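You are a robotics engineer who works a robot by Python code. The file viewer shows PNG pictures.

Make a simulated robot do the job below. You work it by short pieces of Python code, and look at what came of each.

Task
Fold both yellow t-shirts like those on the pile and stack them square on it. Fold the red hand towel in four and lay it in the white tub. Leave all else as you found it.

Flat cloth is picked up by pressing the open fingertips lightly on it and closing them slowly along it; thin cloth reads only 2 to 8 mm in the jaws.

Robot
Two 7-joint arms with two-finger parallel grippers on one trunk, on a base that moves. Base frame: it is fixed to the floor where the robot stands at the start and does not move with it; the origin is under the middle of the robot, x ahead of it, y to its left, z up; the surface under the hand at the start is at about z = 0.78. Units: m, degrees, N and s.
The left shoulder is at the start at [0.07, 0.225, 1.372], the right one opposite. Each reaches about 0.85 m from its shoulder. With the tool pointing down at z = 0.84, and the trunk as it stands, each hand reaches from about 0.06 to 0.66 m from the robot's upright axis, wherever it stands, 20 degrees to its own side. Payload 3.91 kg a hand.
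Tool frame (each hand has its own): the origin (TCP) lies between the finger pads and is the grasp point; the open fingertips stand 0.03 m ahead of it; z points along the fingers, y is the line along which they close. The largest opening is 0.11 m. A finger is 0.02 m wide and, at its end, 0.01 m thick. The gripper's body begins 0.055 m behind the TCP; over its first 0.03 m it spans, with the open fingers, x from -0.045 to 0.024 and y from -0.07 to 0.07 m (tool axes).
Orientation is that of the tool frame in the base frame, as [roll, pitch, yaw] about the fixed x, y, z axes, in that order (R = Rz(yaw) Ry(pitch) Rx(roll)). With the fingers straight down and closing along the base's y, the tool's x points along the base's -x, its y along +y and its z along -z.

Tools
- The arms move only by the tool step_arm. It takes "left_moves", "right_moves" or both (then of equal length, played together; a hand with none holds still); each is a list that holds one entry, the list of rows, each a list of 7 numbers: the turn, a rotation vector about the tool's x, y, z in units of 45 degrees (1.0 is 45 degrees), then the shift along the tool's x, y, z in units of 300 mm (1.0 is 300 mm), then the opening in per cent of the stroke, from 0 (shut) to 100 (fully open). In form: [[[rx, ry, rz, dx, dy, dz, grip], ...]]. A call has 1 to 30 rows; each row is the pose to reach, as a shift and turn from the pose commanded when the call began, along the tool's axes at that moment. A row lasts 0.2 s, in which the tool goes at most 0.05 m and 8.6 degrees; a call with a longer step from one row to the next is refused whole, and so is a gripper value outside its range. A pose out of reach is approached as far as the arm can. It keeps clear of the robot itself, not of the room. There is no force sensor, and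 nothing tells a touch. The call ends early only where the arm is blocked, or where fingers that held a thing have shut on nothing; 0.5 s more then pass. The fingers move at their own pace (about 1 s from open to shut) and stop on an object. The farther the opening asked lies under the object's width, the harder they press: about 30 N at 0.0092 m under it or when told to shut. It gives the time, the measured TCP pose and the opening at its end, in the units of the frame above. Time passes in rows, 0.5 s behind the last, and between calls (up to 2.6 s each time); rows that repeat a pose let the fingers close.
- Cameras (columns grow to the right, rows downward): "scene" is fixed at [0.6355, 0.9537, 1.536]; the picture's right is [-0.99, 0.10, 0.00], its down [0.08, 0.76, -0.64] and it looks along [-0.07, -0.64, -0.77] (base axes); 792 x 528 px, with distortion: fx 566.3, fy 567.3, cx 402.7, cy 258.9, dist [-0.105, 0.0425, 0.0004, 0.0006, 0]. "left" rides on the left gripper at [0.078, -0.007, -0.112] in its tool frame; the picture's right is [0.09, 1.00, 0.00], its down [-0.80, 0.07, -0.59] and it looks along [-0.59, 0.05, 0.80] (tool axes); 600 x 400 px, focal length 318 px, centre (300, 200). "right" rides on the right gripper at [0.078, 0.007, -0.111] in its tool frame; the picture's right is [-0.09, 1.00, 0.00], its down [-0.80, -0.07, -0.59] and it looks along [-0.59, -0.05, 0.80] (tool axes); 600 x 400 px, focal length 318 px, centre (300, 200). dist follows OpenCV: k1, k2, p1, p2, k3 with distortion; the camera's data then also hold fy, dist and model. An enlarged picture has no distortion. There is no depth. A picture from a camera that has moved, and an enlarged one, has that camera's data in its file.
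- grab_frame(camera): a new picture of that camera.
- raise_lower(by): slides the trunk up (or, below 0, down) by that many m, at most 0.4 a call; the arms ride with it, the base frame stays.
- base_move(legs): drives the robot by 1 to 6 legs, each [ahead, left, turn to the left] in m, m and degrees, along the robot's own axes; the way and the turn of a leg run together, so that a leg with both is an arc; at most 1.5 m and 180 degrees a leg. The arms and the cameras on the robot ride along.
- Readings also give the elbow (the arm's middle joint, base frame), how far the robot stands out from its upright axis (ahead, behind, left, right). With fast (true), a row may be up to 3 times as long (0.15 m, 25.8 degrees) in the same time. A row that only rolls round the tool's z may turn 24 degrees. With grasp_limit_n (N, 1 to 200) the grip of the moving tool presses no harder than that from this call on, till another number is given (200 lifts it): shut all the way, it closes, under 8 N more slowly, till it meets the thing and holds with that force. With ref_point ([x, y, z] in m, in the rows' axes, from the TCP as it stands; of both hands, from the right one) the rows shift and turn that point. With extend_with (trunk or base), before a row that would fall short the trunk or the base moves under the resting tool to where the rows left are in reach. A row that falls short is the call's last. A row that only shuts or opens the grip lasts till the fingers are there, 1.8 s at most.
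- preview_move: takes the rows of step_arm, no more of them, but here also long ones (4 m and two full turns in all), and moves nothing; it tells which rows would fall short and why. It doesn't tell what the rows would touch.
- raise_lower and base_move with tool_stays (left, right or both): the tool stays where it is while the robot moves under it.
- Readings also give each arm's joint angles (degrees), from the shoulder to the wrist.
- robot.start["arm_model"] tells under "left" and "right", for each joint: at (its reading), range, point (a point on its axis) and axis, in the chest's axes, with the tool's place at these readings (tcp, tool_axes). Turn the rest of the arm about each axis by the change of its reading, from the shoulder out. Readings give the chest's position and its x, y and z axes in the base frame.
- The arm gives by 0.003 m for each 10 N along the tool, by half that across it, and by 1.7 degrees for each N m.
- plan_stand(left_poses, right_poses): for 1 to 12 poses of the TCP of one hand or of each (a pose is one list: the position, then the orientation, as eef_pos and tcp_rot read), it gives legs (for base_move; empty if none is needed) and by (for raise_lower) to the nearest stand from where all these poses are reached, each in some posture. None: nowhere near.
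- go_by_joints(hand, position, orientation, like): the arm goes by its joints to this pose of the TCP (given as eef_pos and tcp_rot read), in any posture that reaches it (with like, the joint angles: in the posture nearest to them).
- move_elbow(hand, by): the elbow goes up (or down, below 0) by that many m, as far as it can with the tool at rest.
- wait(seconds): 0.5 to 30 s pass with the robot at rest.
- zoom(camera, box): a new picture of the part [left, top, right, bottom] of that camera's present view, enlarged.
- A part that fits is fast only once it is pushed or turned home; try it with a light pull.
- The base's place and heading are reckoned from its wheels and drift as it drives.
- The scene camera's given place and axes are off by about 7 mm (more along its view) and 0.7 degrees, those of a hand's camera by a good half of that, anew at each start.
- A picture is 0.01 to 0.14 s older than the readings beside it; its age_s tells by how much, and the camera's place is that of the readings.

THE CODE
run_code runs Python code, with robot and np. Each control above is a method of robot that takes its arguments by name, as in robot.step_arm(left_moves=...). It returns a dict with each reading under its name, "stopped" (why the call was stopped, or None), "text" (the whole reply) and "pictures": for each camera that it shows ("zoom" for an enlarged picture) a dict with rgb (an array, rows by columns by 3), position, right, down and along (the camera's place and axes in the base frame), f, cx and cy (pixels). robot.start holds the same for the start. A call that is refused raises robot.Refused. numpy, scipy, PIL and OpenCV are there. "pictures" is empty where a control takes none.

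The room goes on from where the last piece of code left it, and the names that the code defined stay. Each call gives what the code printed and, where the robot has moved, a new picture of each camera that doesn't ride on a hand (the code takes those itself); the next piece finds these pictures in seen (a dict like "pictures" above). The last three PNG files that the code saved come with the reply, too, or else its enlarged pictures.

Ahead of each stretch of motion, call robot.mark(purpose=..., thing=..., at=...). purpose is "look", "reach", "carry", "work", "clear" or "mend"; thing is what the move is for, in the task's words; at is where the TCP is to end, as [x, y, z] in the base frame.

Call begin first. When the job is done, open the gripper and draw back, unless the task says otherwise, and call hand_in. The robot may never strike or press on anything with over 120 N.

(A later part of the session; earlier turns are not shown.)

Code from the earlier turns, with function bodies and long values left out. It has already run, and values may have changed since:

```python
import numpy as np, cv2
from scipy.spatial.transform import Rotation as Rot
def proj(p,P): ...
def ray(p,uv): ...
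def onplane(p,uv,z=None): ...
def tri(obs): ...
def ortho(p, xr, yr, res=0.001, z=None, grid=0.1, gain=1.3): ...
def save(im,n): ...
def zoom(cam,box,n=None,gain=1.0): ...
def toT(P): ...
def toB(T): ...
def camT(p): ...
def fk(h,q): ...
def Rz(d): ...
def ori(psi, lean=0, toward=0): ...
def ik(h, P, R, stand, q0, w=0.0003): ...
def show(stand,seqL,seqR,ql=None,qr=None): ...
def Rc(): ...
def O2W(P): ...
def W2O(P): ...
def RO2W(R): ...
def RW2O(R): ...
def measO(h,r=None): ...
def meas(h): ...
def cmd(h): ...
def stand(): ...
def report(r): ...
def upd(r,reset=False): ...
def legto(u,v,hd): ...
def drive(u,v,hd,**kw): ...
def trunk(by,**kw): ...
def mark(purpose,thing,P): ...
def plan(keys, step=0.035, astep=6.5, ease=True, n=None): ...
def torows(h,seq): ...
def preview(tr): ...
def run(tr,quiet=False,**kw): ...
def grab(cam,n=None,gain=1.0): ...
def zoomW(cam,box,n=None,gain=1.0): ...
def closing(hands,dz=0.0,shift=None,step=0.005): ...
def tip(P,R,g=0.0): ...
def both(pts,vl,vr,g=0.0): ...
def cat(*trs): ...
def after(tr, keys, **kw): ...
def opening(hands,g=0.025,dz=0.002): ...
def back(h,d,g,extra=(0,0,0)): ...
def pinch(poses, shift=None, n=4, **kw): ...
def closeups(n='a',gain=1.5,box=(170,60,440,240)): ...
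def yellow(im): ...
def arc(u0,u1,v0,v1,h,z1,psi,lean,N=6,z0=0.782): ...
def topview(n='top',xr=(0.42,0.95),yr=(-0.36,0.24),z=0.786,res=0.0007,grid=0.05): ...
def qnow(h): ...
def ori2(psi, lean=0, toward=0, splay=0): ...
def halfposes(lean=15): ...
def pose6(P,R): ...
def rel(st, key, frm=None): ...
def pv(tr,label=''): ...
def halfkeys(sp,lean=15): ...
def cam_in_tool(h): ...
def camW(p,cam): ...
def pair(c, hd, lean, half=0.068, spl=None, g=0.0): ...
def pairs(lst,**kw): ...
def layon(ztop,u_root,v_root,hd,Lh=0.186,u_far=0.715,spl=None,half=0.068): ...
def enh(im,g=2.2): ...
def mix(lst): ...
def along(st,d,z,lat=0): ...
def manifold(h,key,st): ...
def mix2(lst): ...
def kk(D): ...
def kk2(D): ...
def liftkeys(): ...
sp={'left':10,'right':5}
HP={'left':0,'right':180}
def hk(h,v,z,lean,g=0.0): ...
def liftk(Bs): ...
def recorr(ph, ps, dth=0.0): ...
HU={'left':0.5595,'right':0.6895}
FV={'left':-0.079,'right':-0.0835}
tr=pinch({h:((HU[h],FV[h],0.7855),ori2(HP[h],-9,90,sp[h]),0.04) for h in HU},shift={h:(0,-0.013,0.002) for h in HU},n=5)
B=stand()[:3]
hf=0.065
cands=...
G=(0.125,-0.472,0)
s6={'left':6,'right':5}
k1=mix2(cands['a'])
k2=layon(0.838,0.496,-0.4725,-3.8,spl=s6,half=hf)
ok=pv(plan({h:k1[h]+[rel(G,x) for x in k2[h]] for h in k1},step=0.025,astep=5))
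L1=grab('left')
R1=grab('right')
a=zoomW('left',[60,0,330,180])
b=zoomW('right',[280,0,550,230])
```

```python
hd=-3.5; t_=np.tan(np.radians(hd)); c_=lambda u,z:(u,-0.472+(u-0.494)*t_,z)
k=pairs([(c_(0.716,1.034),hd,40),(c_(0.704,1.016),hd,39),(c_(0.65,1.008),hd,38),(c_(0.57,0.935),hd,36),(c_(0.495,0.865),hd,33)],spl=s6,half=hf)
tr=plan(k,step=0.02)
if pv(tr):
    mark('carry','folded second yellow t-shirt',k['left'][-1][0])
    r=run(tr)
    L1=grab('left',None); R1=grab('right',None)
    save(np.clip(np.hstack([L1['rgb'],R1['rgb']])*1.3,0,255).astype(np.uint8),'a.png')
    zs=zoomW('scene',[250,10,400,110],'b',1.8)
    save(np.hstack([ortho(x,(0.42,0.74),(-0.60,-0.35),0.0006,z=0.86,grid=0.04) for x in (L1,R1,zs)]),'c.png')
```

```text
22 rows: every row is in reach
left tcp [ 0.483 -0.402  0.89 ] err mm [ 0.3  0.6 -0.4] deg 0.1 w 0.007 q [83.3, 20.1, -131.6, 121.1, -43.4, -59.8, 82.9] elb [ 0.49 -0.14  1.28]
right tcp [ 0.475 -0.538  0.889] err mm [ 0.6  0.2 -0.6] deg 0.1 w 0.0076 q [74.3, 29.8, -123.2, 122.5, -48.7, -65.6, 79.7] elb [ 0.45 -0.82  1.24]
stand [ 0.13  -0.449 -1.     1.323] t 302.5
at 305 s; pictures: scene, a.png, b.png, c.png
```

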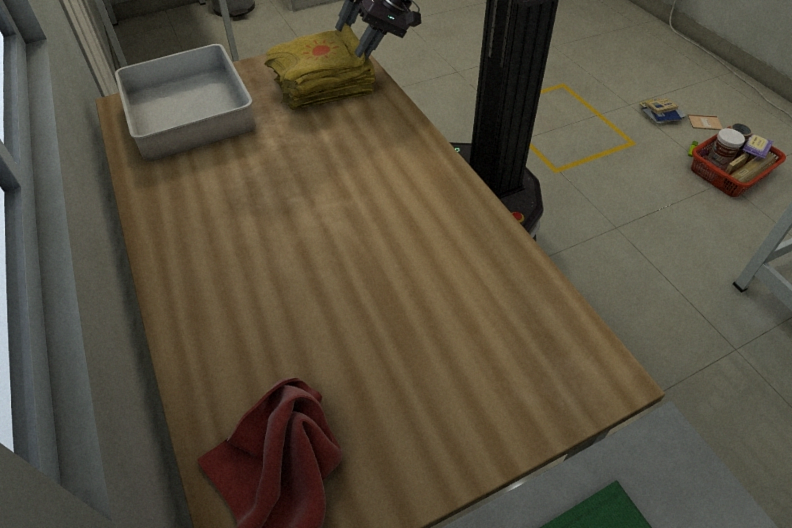

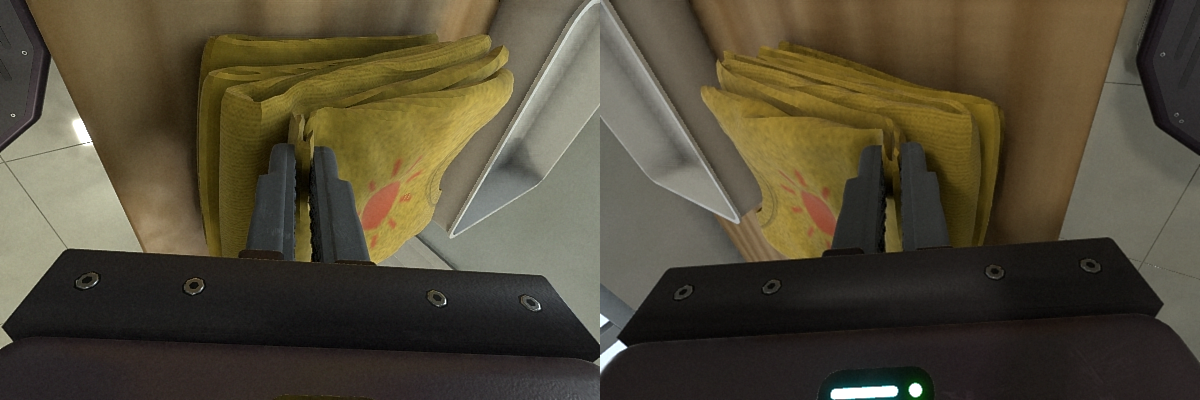

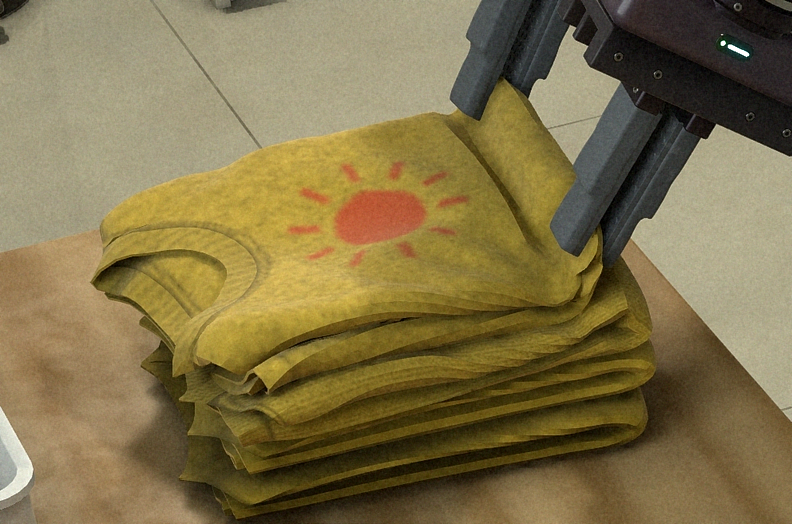

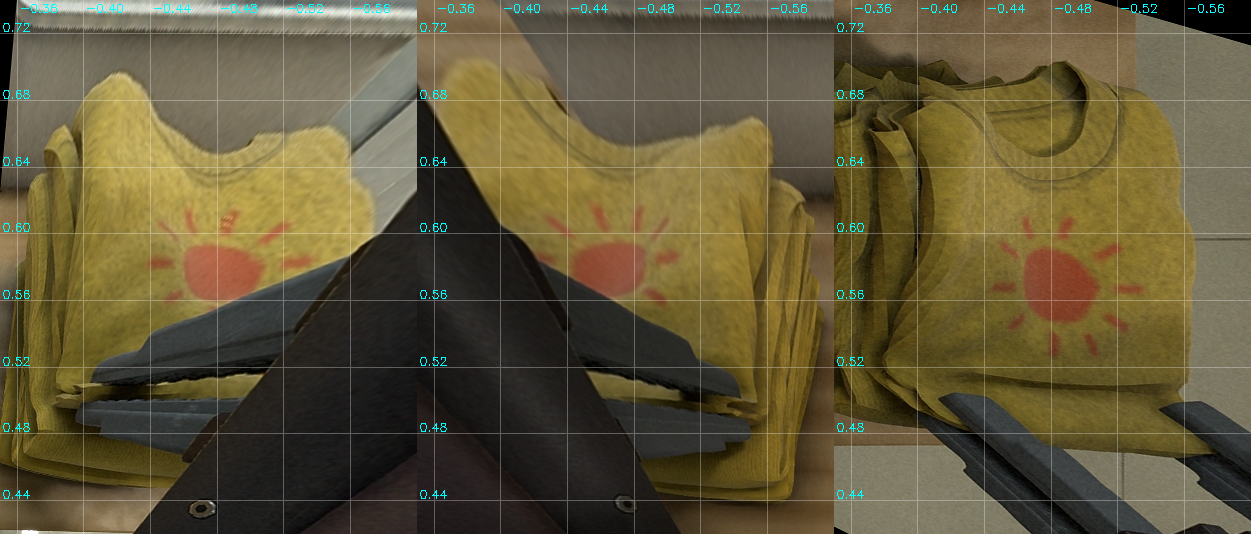

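```python
mark('clear','folded second yellow t-shirt',(0.44,-0.39,0.98))
tr={}
for h in ('left','right'):
    P,R=cmd(h); tr[h]=[(P+[-0.003,0,-0.001],R,0.0),(P+[-0.004,0,0.0],R,0.026),(P+[-0.005,0,0.002],R,0.028),(P+[-0.006,0,0.003],R,0.028)]
tr=after(tr,{h:[back(h,0.035,0.032,(-0.016,0,0.003)),back(h,0.075,0.045,(0.0,0,0.035))] for h in tr},step=0.025)
if pv(tr):
    r=run(tr)
    L1=grab('left',None); R1=grab('right',None)
    save(np.clip(np.hstack([L1['rgb'],R1['rgb']])*1.3,0,255).astype(np.uint8),'a.png')
    zs=zoomW('scene',[250,10,400,110],'b',1.8)
    save(np.hstack([ortho(x,(0.42,0.74),(-0.60,-0.35),0.0006,z=0.862,grid=0.04) for x in (L1,R1,zs)]),'c.png')
```

```text
11 rows: every row is in reach
left tcp [ 0.444 -0.392  0.987] err mm [ 0.7  0.7 -0.5] deg 0.3 w 0.0436 q [90.7, 14.7, -119.5, 138.5, -83.6, -52.9, 124.3] elb [ 0.5  -0.17  1.32]
right tcp [ 0.434 -0.542  0.988] err mm [0.9 0.2 0.3] deg 0.2 w 0.0432 q [-4.9, 33.4, -37.9, 141.5, -66.1, -89.7, 27.1] elb [ 0.19 -0.83  1.06]
stand [ 0.13  -0.449 -1.     1.322] t 308.3
at 308 s; pictures: scene, a.png, b.png, c.png
```

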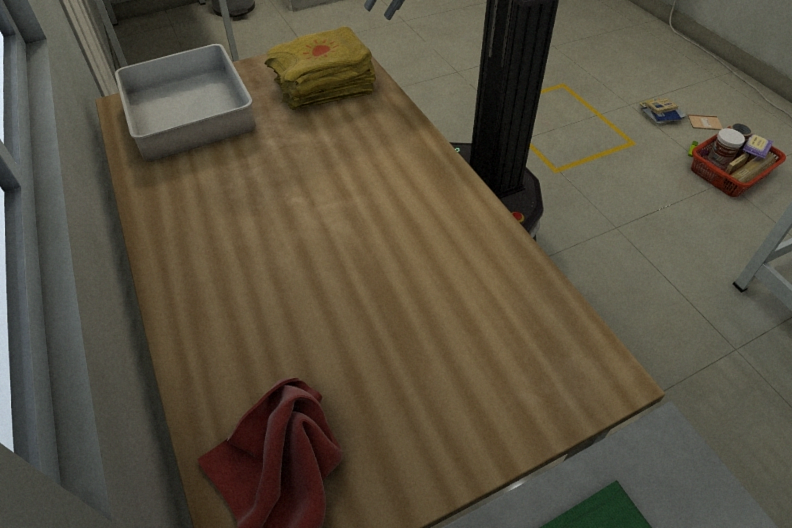

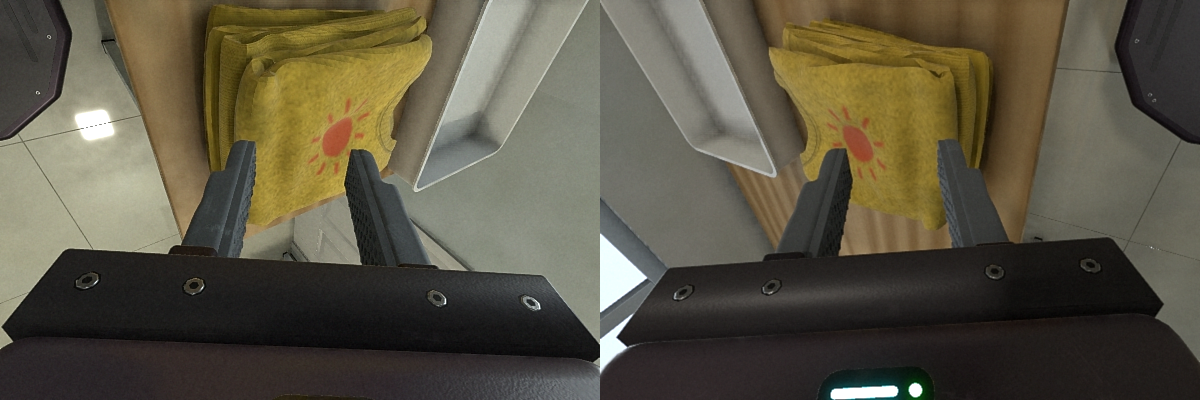

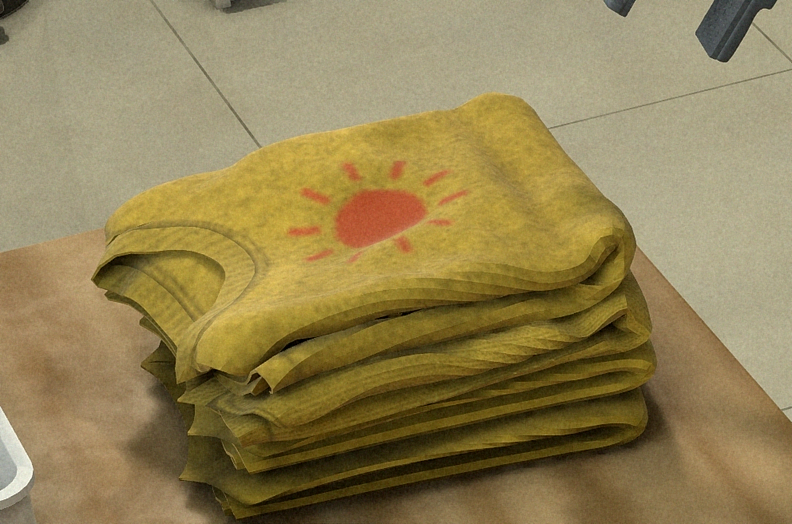

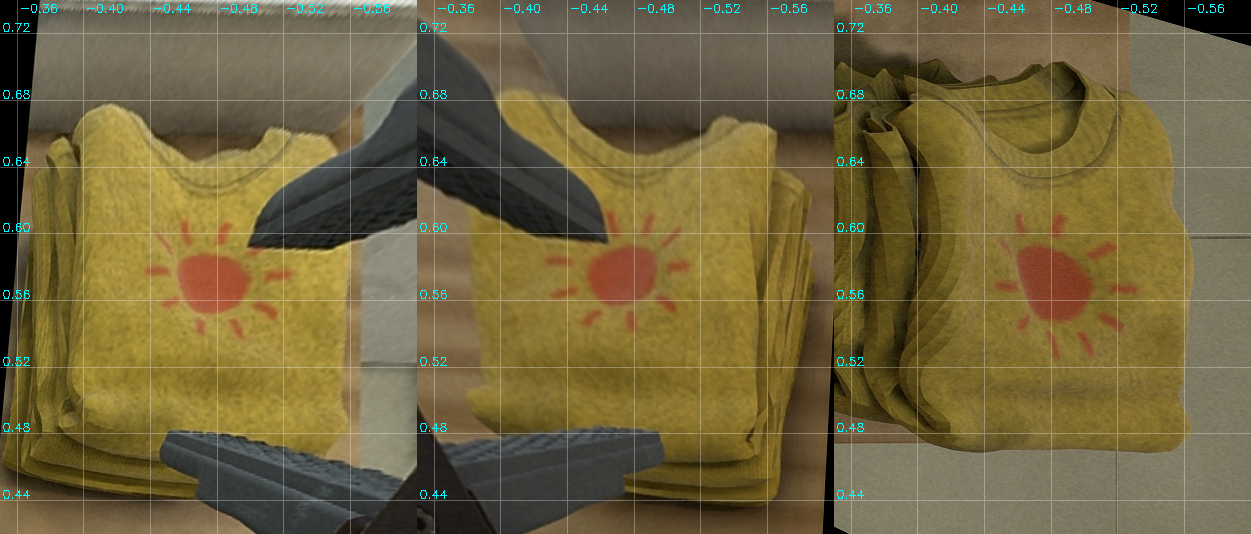

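```python
zt=zoomW('scene',[160,368,400,528]); save(np.clip(cv2.resize(zt['rgb'],None,fx=1.5,fy=1.5,interpolation=cv2.INTER_CUBIC)*2.2,0,255).astype(np.uint8),'a.png')
save(ortho(zt,(0.8,1.12),(0.18,0.55),0.0005,z=0.785,grid=0.05,gain=2.0),'b.png')
```

```text
at 308 s; pictures: a.png, b.png
```

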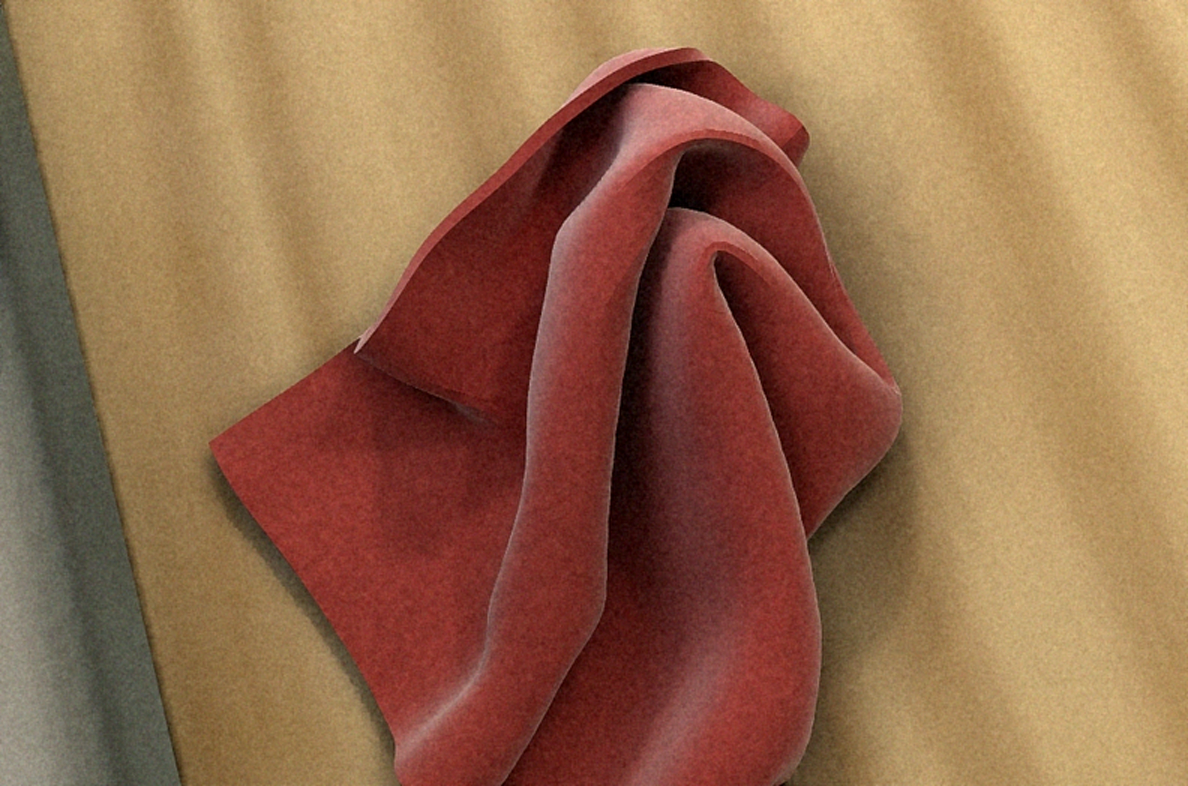

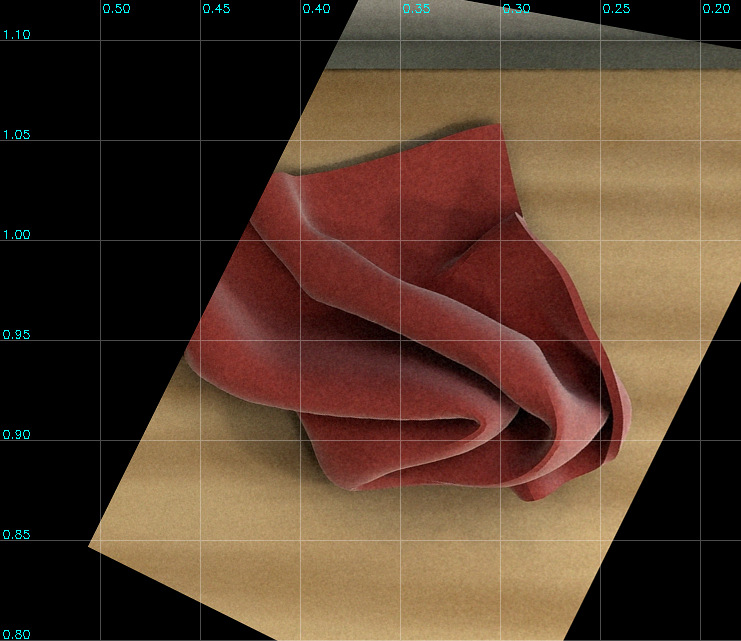

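```python
H=(0.30,0.10,12)
k={'left':[tip((0.90,0.36,0.93),ori2(-20,18,0,0),0.04)],'right':[tip((0.86,0.17,0.92),ori2(60,12,30,0),0.04)]}
st=(*H,1.22)
show(st,[(x[0],x[1]) for x in k['left']]+[tip((1.04,0.31,0.781),ori2(-75,25,-5,0))[:2],tip((1.04,0.31,0.781),ori2(0,25,-5,0))[:2]],[(x[0],x[1]) for x in k['right']]+[tip((0.88,0.28,0.781),ori2(60,0,0,0))[:2],tip((1.04,0.31,0.781),ori2(60,30,30,0))[:2]],qnow('left'),qnow('right'))
pv(plan({h:[rel(st,x) for x in k[h]] for h in k}))
```

```text
(0.3, 0.1, 12, 1.22)
  left [0.89 0.36 0.96] [  95.   27. -101.   73.  -68.   -3.  105.] 0.0 0.0 [0.56 0.5  1.24]
  left [1.03 0.31 0.81] [  74.  -12. -144.    9.  -28.   28.   63.] 0.014 3.1 [0.6  0.32 1.12]
  left [1.03 0.31 0.81] [  74.  -12. -144.    9.  -29.   28.  138.] 0.014 3.1 [0.6  0.32 1.12]
  right [0.85 0.17 0.95] [  28.  -19.   -2.   89.  -41. -112.   -1.] 0.0 0.0 [0.54 0.02 0.98]
  right [0.88 0.28 0.81] [ 52. -20. -18.  28. -18. -83.  -4.] 0.0 0.0 [0.62 0.05 1.06]
  right [1.03 0.3  0.81] [ 62. -20. -14.   7.  -0. -38. -23.] 0.023 3.6 [0.64 0.05 1.11]
 13 rows: every row is in reach
at 308 s; pictures: scene
```

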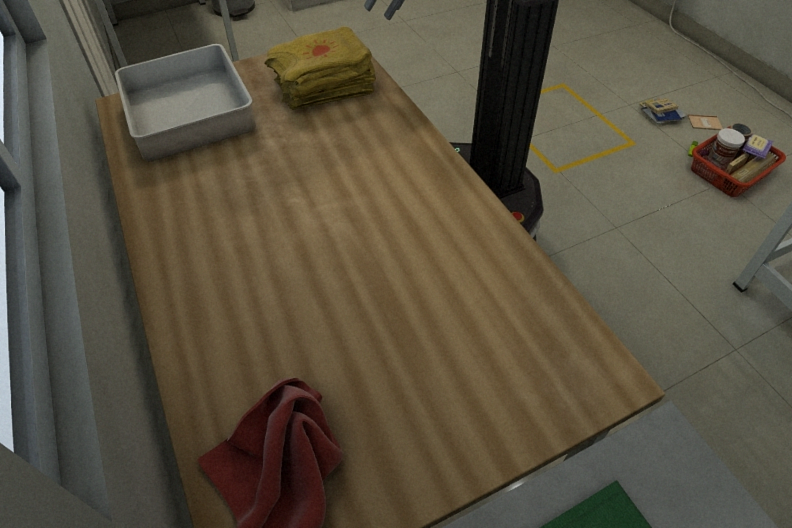

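```python
H=(0.295,0.105,0)
k={'left':[tip((0.90,0.37,0.95),ori2(-15,12,0,0),0.036)],'right':[tip((0.84,0.15,0.93),ori2(55,15,35,0),0.036)]}
if pv(plan({h:[rel(H,x) for x in k[h]] for h in k})):
    mark('reach','red hand towel',k['left'][0][0])
    r=drive(*H)
    tr=plan(k,step=0.04)
    if pv(tr): r=run(tr)
    L1=grab('left',None); R1=grab('right',None)
    save(np.clip(cv2.resize(L1['rgb'],None,fx=2,fy=2,interpolation=cv2.INTER_CUBIC)*1.6,0,255).astype(np.uint8),'a.png'); save(np.clip(cv2.resize(R1['rgb'],None,fx=2,fy=2,interpolation=cv2.INTER_CUBIC)*1.6,0,255).astype(np.uint8),'b.png')
```

```text
16 rows: right hand would fall short: row 14, 15, 16 (row 14: the arm would meet the robot's body; short by 0.018 m and 3.0 degrees; another posture of the arm reaches the last pose; with extend_with the robot looks for a place from which the rows are in reach)
at 308 s; pictures: scene
```

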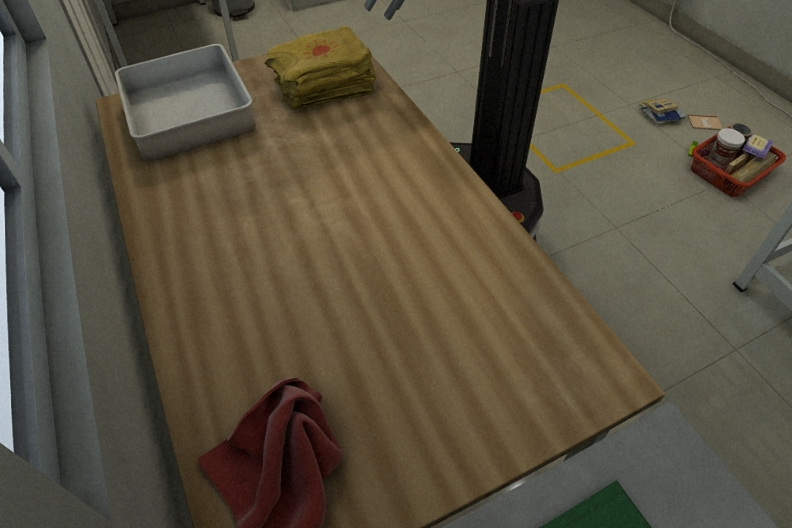

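```python
k={'left':[tip((0.90,0.37,0.95),ori2(-15,12,0,0),0.036)],'right':[tip((0.82,0.05,0.92),ori2(70,20,0,0),0.036)]}
if pv(plan({h:[rel(H,x) for x in k[h]] for h in k})):
    mark('reach','red hand towel',k['left'][0][0])
    r=drive(*H)
    tr=plan(k,step=0.04)
    if pv(tr): r=run(tr)
    L1=grab('left',None); R1=grab('right',None)
    save(np.clip(cv2.resize(L1['rgb'],None,fx=2,fy=2,interpolation=cv2.INTER_CUBIC)*1.6,0,255).astype(np.uint8),'a.png'); save(np.clip(cv2.resize(R1['rgb'],None,fx=2,fy=2,interpolation=cv2.INTER_CUBIC)*1.6,0,255).astype(np.uint8),'b.png')
```

```text
16 rows: every row is in reach
left tcp [0.61  0.156 0.987] err mm [0. 0. 0.] deg 0.0 w 0.0436 q [90.7, 14.6, -119.5, 138.5, -83.8, -52.9, 124.4] elb [0.67 0.38 1.32]
right tcp [0.602 0.006 0.988] err mm [0. 0. 0.] deg 0.0 w 0.0432 q [-4.8, 33.5, -38.2, 141.5, -66.1, -89.8, 27.3] elb [ 0.36 -0.29  1.06]
stand [ 0.299  0.096 -0.3    1.322] t 311.8
 17 rows: every row is in reach
left tcp [0.894 0.373 0.979] err mm [-0.   2.6 -0.6] deg 0.2 w 0.0376 q [95.7, 43.7, -115.4, 80.9, -59.7, -0.1, 113.7] elb [0.6  0.51 1.34]
right tcp [0.81  0.052 0.948] err mm [ 0.2  1.7 -0.4] deg 0.4 w 0.0372 q [15.4, -0.3, -21.6, 95.7, -51.2, -92.6, 2.4] elb [ 0.47 -0.12  1.04]
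stand [ 0.299  0.096 -0.3    1.323] t 316.3
at 316 s; pictures: scene, a.png, b.png
```

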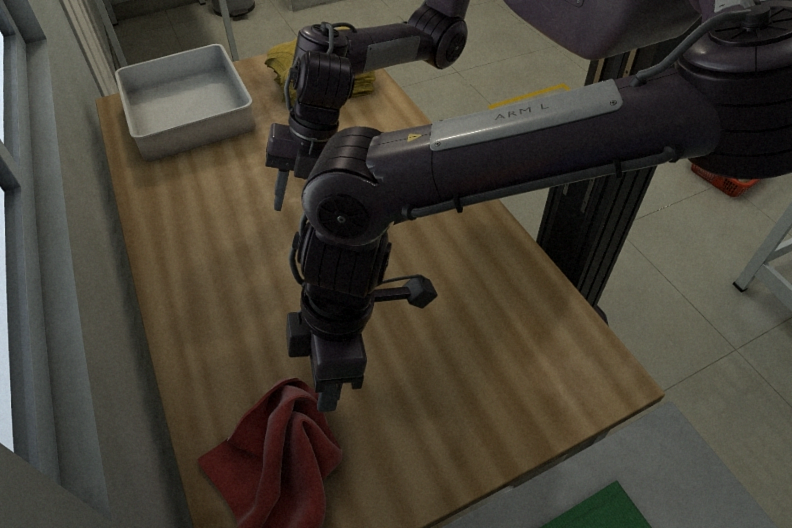

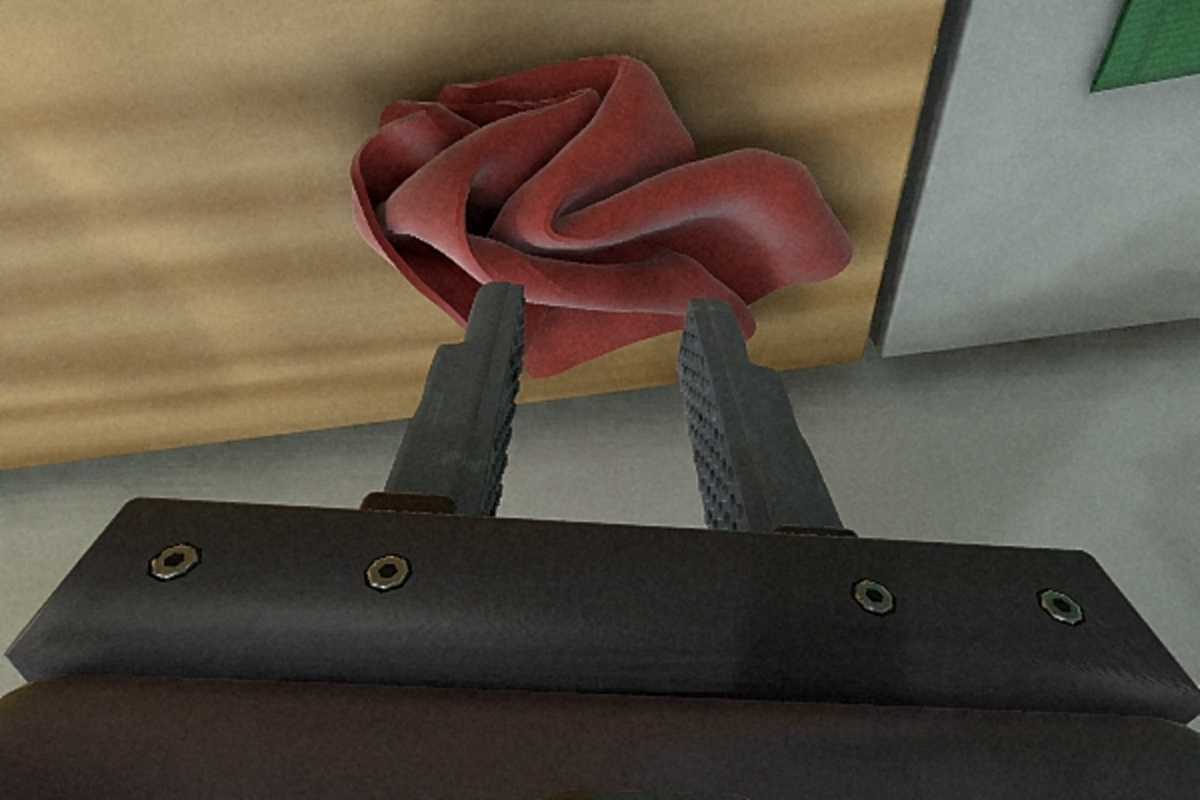

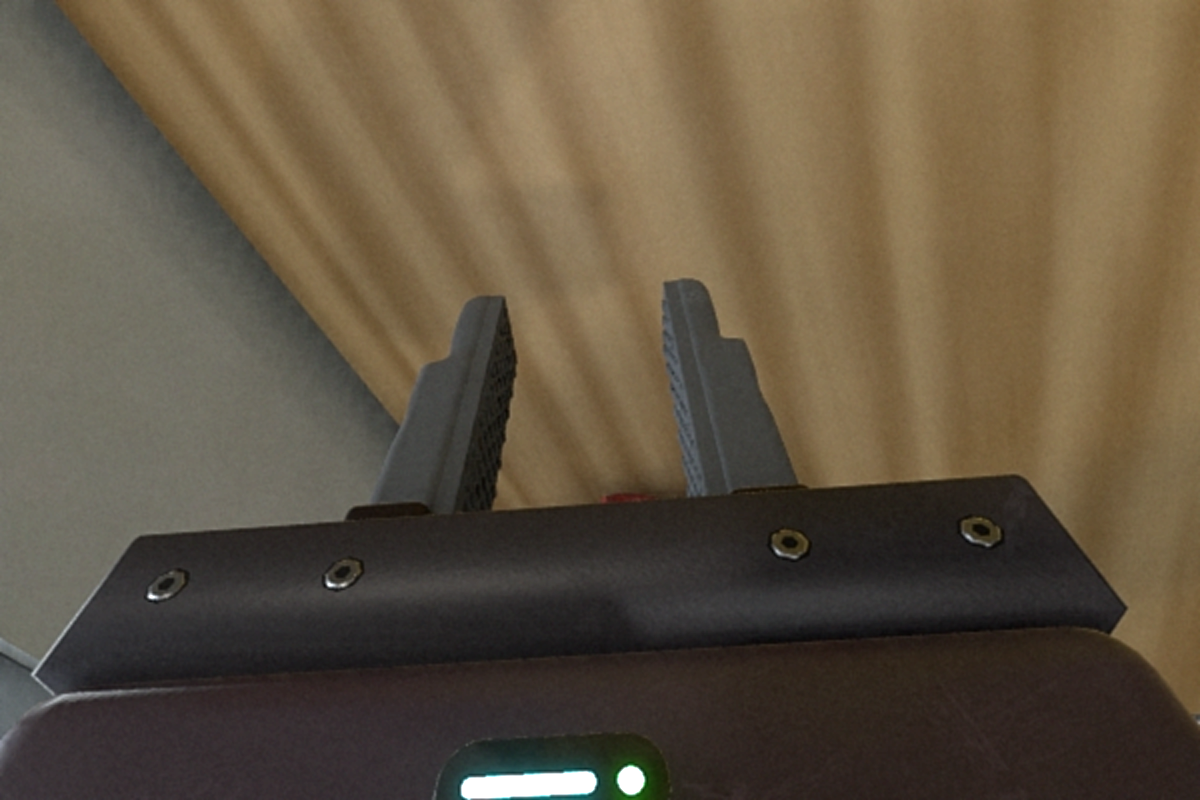

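```python
a=zoomW('left',[165,10,325,117]); b=zoomW('left',[270,15,440,190])
f=lambda z,s=2: np.clip(cv2.resize(z['rgb'],None,fx=s,fy=s,interpolation=cv2.INTER_CUBIC)*2.0,0,255).astype(np.uint8)
save(f(a),'a.png'); save(f(b),'b.png')
save(np.hstack([ortho(x,(0.8,1.12),(0.18,0.55),0.0006,z=0.785,grid=0.05,gain=2.0) for x in (L1,zt)]),'c.png')
```

```text
at 316 s; pictures: a.png, b.png, c.png
```

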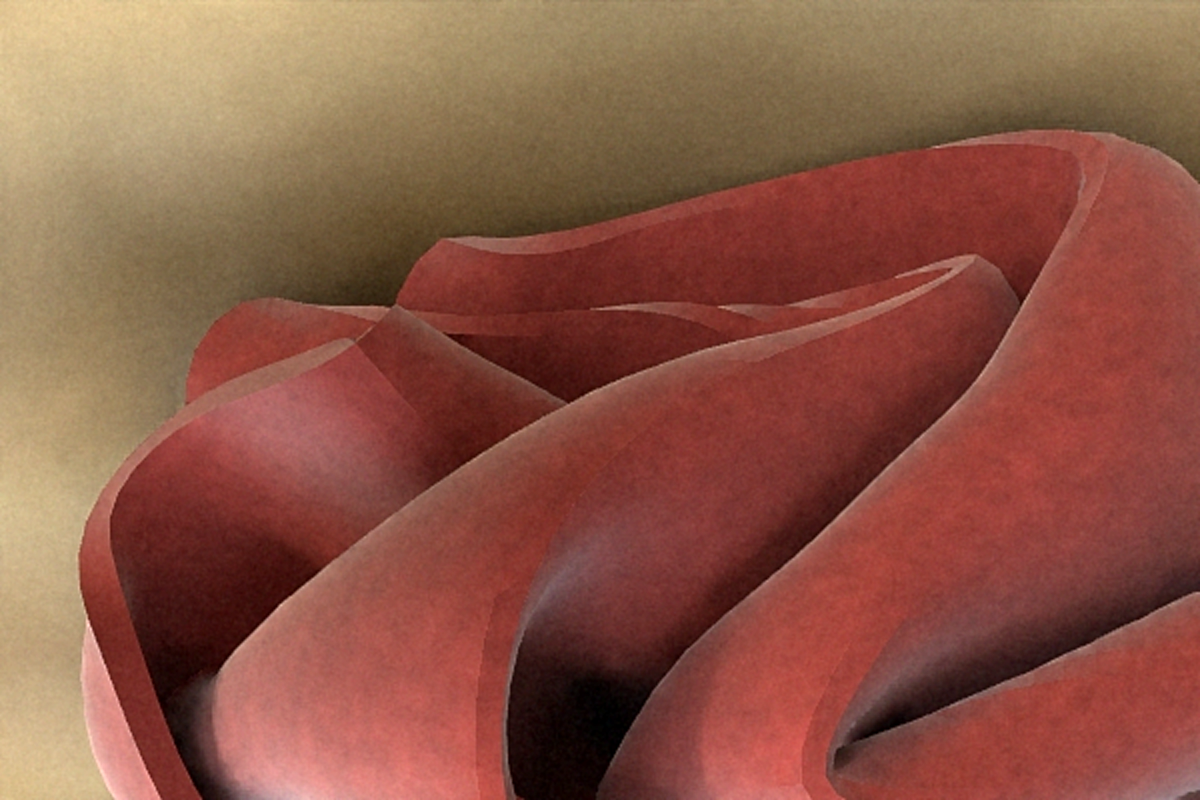

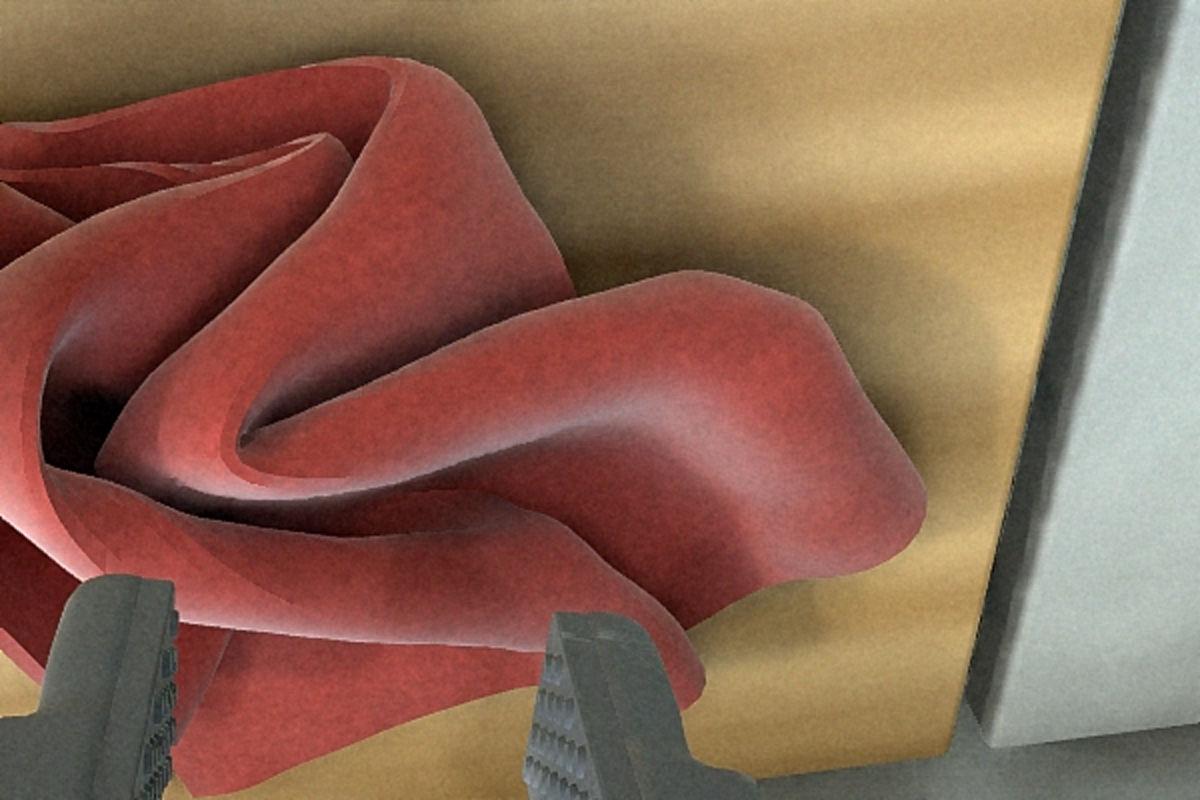

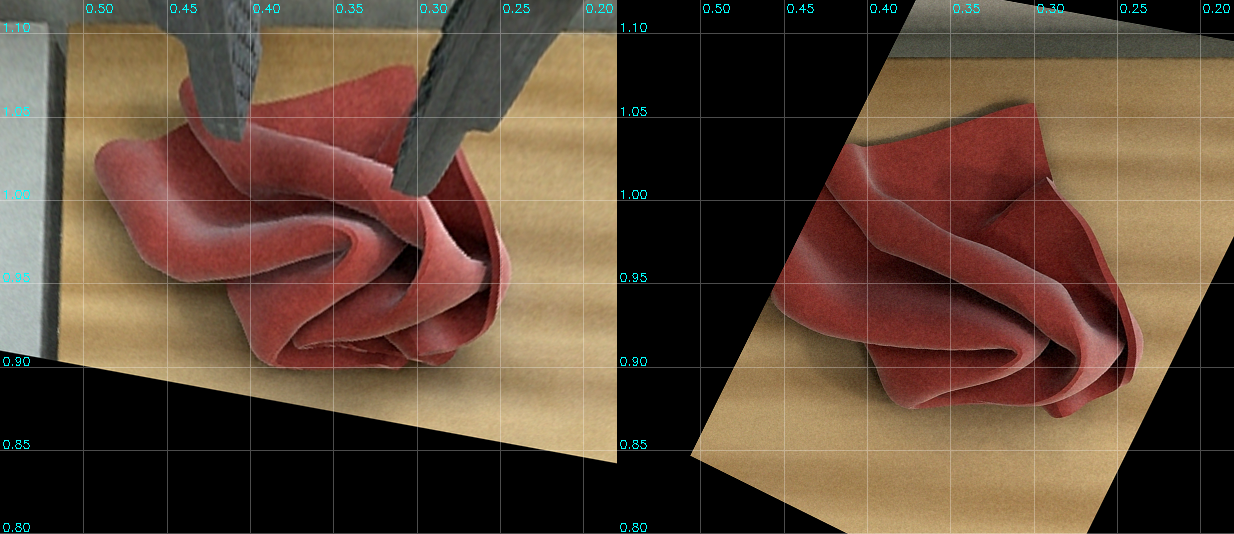

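```python
recorr((1.076,0.303),(1.058,0.301),0.6)
L1=grab('left'); a=zoomW('left',[165,10,325,117])
z2=zoomW('scene',[255,370,355,470]); save(np.clip(cv2.resize(z2['rgb'],None,fx=1.5,fy=1.5,interpolation=cv2.INTER_CUBIC)*2.6,0,255).astype(np.uint8),'a.png')
im=np.clip(cv2.resize(z2['rgb'],None,fx=1.5,fy=1.5,interpolation=cv2.INTER_CUBIC)*2.6,0,255).astype(np.uint8).copy()
for nm,uv,col in (('C3',(443,240),(0,255,0)),('C2',(352,340),(0,255,255)),('c',(397,306),(255,255,0)),('m',(250,302),(255,0,255)),('bend',(1100,140),(255,255,255)),('mb',(975,258),(0,0,255))):
    for z in np.arange(0.78,0.861,0.01):
        P=onplane(a,np.array(uv)/2,z)[0]; q=(proj(z2,P)*1.5).astype(int); cv2.circle(im,tuple(q.tolist()),3,col,-1)
        if abs(z-0.78)<1e-6 or abs(z-0.86)<1e-6: cv2.putText(im,f'{nm}{z:.2f}',tuple((q+[5,0]).tolist()),0,0.5,col,1)
    print(nm,[onplane(a,np.array(uv)/2,z)[0].round(3).tolist() for z in (0.78,0.82,0.86)])
save(im,'a.png'); print(stand())
```

```text
corr [ 0.008  0.016 -0.7  ]
C3 [[0.883, 0.308, 0.78], [0.868, 0.318, 0.82], [0.853, 0.328, 0.86]]
C2 [[0.892, 0.293, 0.78], [0.876, 0.305, 0.82], [0.86, 0.318, 0.86]]
c [[0.889, 0.3, 0.78], [0.873, 0.311, 0.82], [0.858, 0.323, 0.86]]
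m [[0.885, 0.283, 0.78], [0.87, 0.297, 0.82], [0.855, 0.311, 0.86]]
bend [[0.885, 0.384, 0.78], [0.87, 0.383, 0.82], [0.855, 0.383, 0.86]]
mb [[0.895, 0.368, 0.78], [0.879, 0.37, 0.82], [0.863, 0.372, 0.86]]
(np.float64(0.2830151802757343), np.float64(0.0859835519174714), np.float64(0.29999999999999993), 1.3229)
at 316 s; pictures: a.png
```

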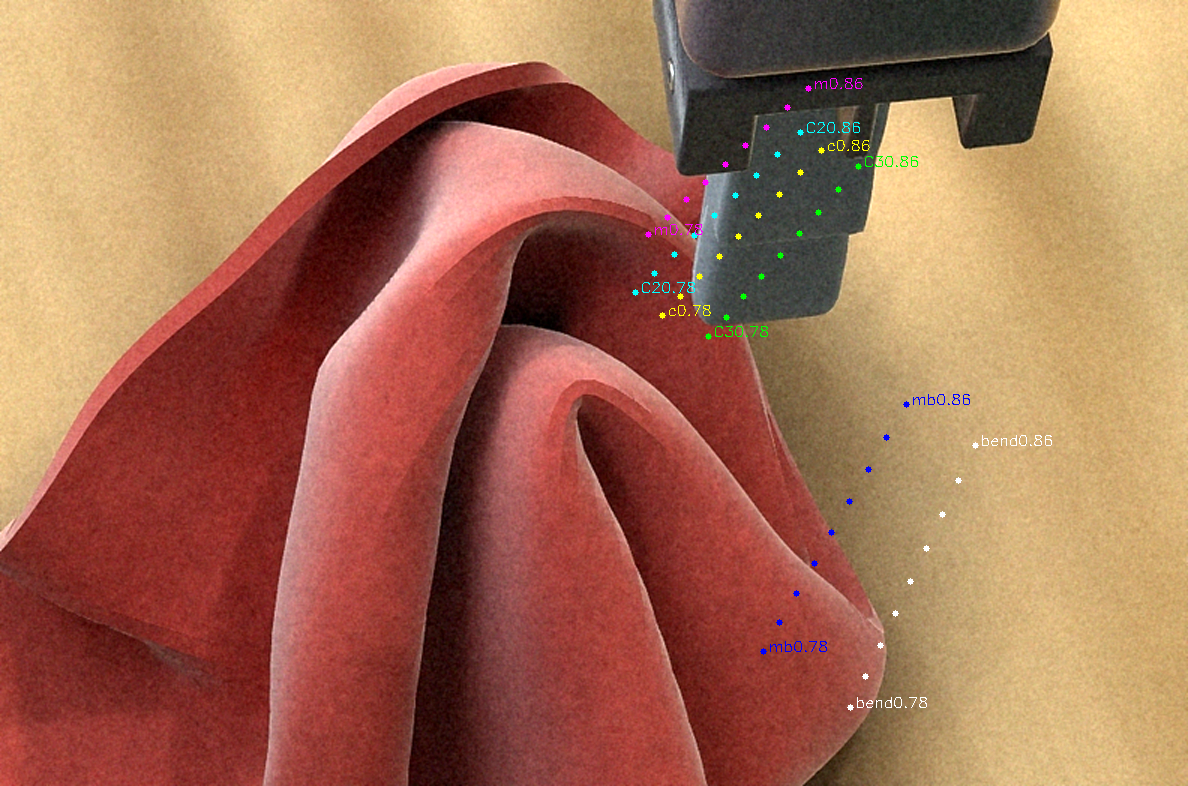

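```python
RT1=ori(-165,33,8)
def tiltx(R,d): return R@Rot.from_euler('x',d,degrees=True).as_matrix()
print(RT1[:,1],tiltx(RT1,3)[:,1])
kl=[tip((0.95,0.335,0.90),ori(-110,25,5),0.034),tip((1.03,0.311,0.825),RT1,0.034)]
tr=plan({'left':kl},astep=7.5)
pv(after(tr,{'left':[tip((1.047,0.3125,0.7855),RT1,0.034)]}))
for P,R,g in tr['left'][-8:]:
    print((P+R@np.array([0.115,0,-0.112])).round(3))
```

```text
[ 0.239 -0.969  0.066] [ 0.267 -0.963  0.022]
 29 rows: left hand would fall short: row 28, 29 (row 28: joint 3 at its end (1 is at the shoulder); short by 0.006 m and 0.0 degrees; the last pose is in reach with the trunk moved by -0.15 m; with extend_with the robot looks for a place from which the rows are in reach)
[0.977 0.402 1.043]
[0.993 0.388 1.038]
[1.008 0.373 1.031]
[1.022 0.357 1.023]
[1.033 0.344 1.016]
[1.041 0.335 1.011]
[1.045 0.329 1.007]
[1.046 0.327 1.006]
at 316 s; pictures: scene
```

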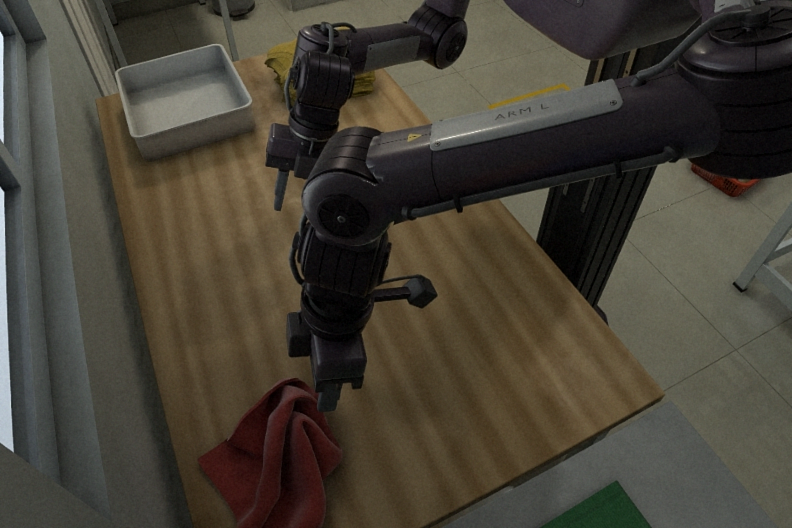

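```python
RT1=tiltx(ori(-165,33,15),3); print(RT1[:,1])
s=stand(); st=(*s[:3],s[3]-0.07)
kl=[tip((0.96,0.335,0.885),ori(-110,25,10),0.034),tip((1.033,0.309,0.82),RT1,0.034)]
fin=tip((1.047,0.3125,0.7855),RT1,0.034)
if pv(plan({'left':[rel(st,x) for x in kl+[fin]]},astep=7.5)):
    mark('reach','red hand towel, far corner',fin[0])
    r=trunk(-0.07)
    tr=plan({'left':kl},astep=7.5)
    if pv(tr): r=run(tr)
    L1=grab('left','a',1.6)
    save(np.hstack([ortho(x,(0.92,1.12),(0.22,0.42),0.0004,z=0.785,grid=0.02,gain=2.0) for x in (L1,zt)]),'c.png')
```

```text
[ 0.286 -0.957 -0.044]
 27 rows: every row is in reach
left tcp [0.875 0.369 0.909] err mm [0. 0. 0.] deg 0.0 w 0.0376 q [96.0, 43.7, -115.5, 81.0, -59.8, 0.0, 113.7] elb [0.58 0.5  1.27]
right tcp [0.794 0.048 0.879] err mm [0. 0. 0.] deg 0.0 w 0.0372 q [15.3, -0.5, -21.5, 96.0, -51.1, -92.9, 2.1] elb [ 0.45 -0.13  0.97]
stand [0.283 0.086 0.3   1.252] t 317.8
 26 rows: every row is in reach
left tcp [1.019 0.302 0.845] err mm [ 1.3 -1.  -0.6] deg 0.2 w 0.0347 q [81.9, 11.9, -122.0, 41.1, -42.7, -9.5, -36.5] elb [0.65 0.36 1.2 ]
right tcp [0.794 0.046 0.878] err mm [0. 0. 0.] deg 0.0 w 0.0372 q [15.3, -0.3, -21.6, 95.9, -50.9, -92.7, 2.1] elb [ 0.45 -0.13  0.97]
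stand [0.283 0.086 0.3   1.252] t 323.5
at 323 s; pictures: scene, a.png, c.png
```

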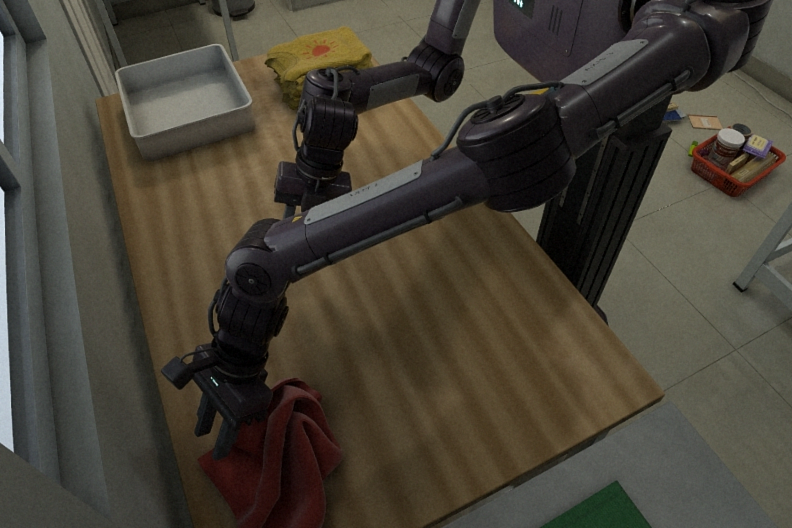

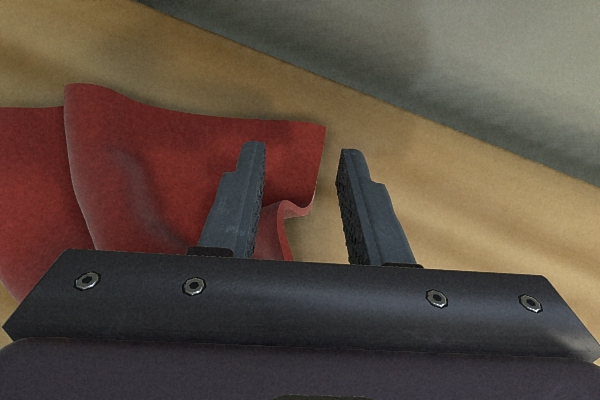

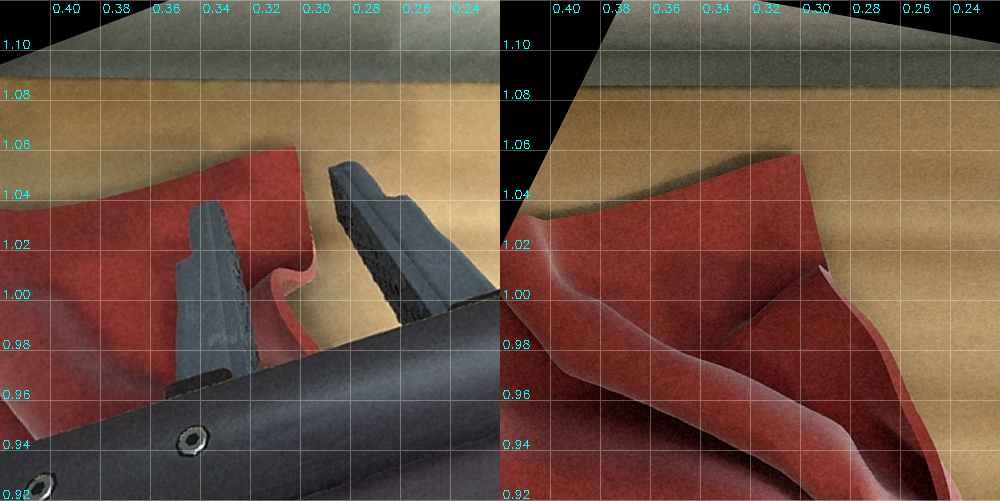

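```python
tr=pinch({'left':((1.0475,0.3135,0.7848),RT1,0.034)},shift={'left':(-0.002,0.008,0.0003)},n=4)
if pv(tr):
    r=run(tr); a=zoomW('left',(170,60,440,240),'a',1.8)
```

```text
14 rows: every row is in reach
left tcp [1.035 0.314 0.813] err mm [ 4.8 -1.8  2.6] deg 0.4 w 0.005 q [73.9, 3.4, -125.0, 20.0, -38.3, -0.8, -40.7] elb [0.64 0.31 1.16]
right tcp [0.794 0.046 0.878] err mm [0. 0. 0.] deg 0.0 w 0.0372 q [15.4, -0.5, -21.5, 95.8, -51.0, -92.8, 2.0] elb [ 0.45 -0.13  0.97]
stand [0.283 0.086 0.3   1.252] t 327.2
at 327 s; pictures: scene, a.png
```

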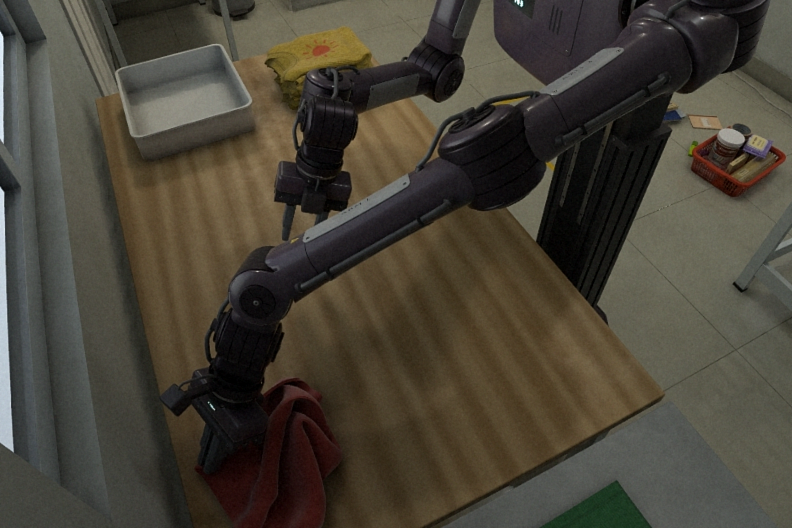

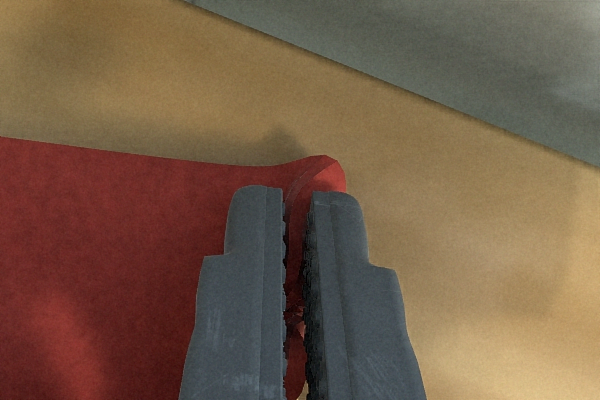

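```python
kl=[tip((1.01,0.31,0.90),ori(-150,33,10)),tip((0.90,0.20,1.07),ori(-115,35,0)),tip((0.78,0.05,1.14),ori(-90,35,-10))]
kr=[tip((0.80,0.0,0.86),ori2(75,18,0,4),0.036),tip((0.78,-0.10,0.88),ori2(85,15,0,10),0.036),tip((0.76,-0.20,0.90),ori2(90,12,0,18),0.036)]
tr=plan({'left':kl,'right':kr},step=0.03)
if pv(tr):
    mark('work','red hand towel, lift and spread',kl[-1][0])
    r=run(tr)
    L1=grab('left',None); R1=grab('right',None)
    save(np.clip(np.hstack([L1['rgb'],R1['rgb']])*1.5,0,255).astype(np.uint8),'a.png')
    zs=zoomW('scene',[140,80,560,400],'b',2.0)
```

```text
24 rows: every row is in reach
left tcp [0.764 0.051 1.164] err mm [ 1.3 -2.2 -1. ] deg 0.3 w 0.0047 q [131.0, 12.4, -103.5, 110.0, -70.9, 1.1, 99.0] elb [0.58 0.36 1.44]
right tcp [ 0.755 -0.209  0.928] err mm [ 0.9  0.4 -0.1] deg 0.4 w 0.0372 q [11.3, -9.3, 22.3, 111.4, 20.4, -115.0, -131.2] elb [ 0.43 -0.1   0.96]
stand [0.283 0.086 0.3   1.251] t 334.6
at 335 s; pictures: scene, a.png, b.png
```

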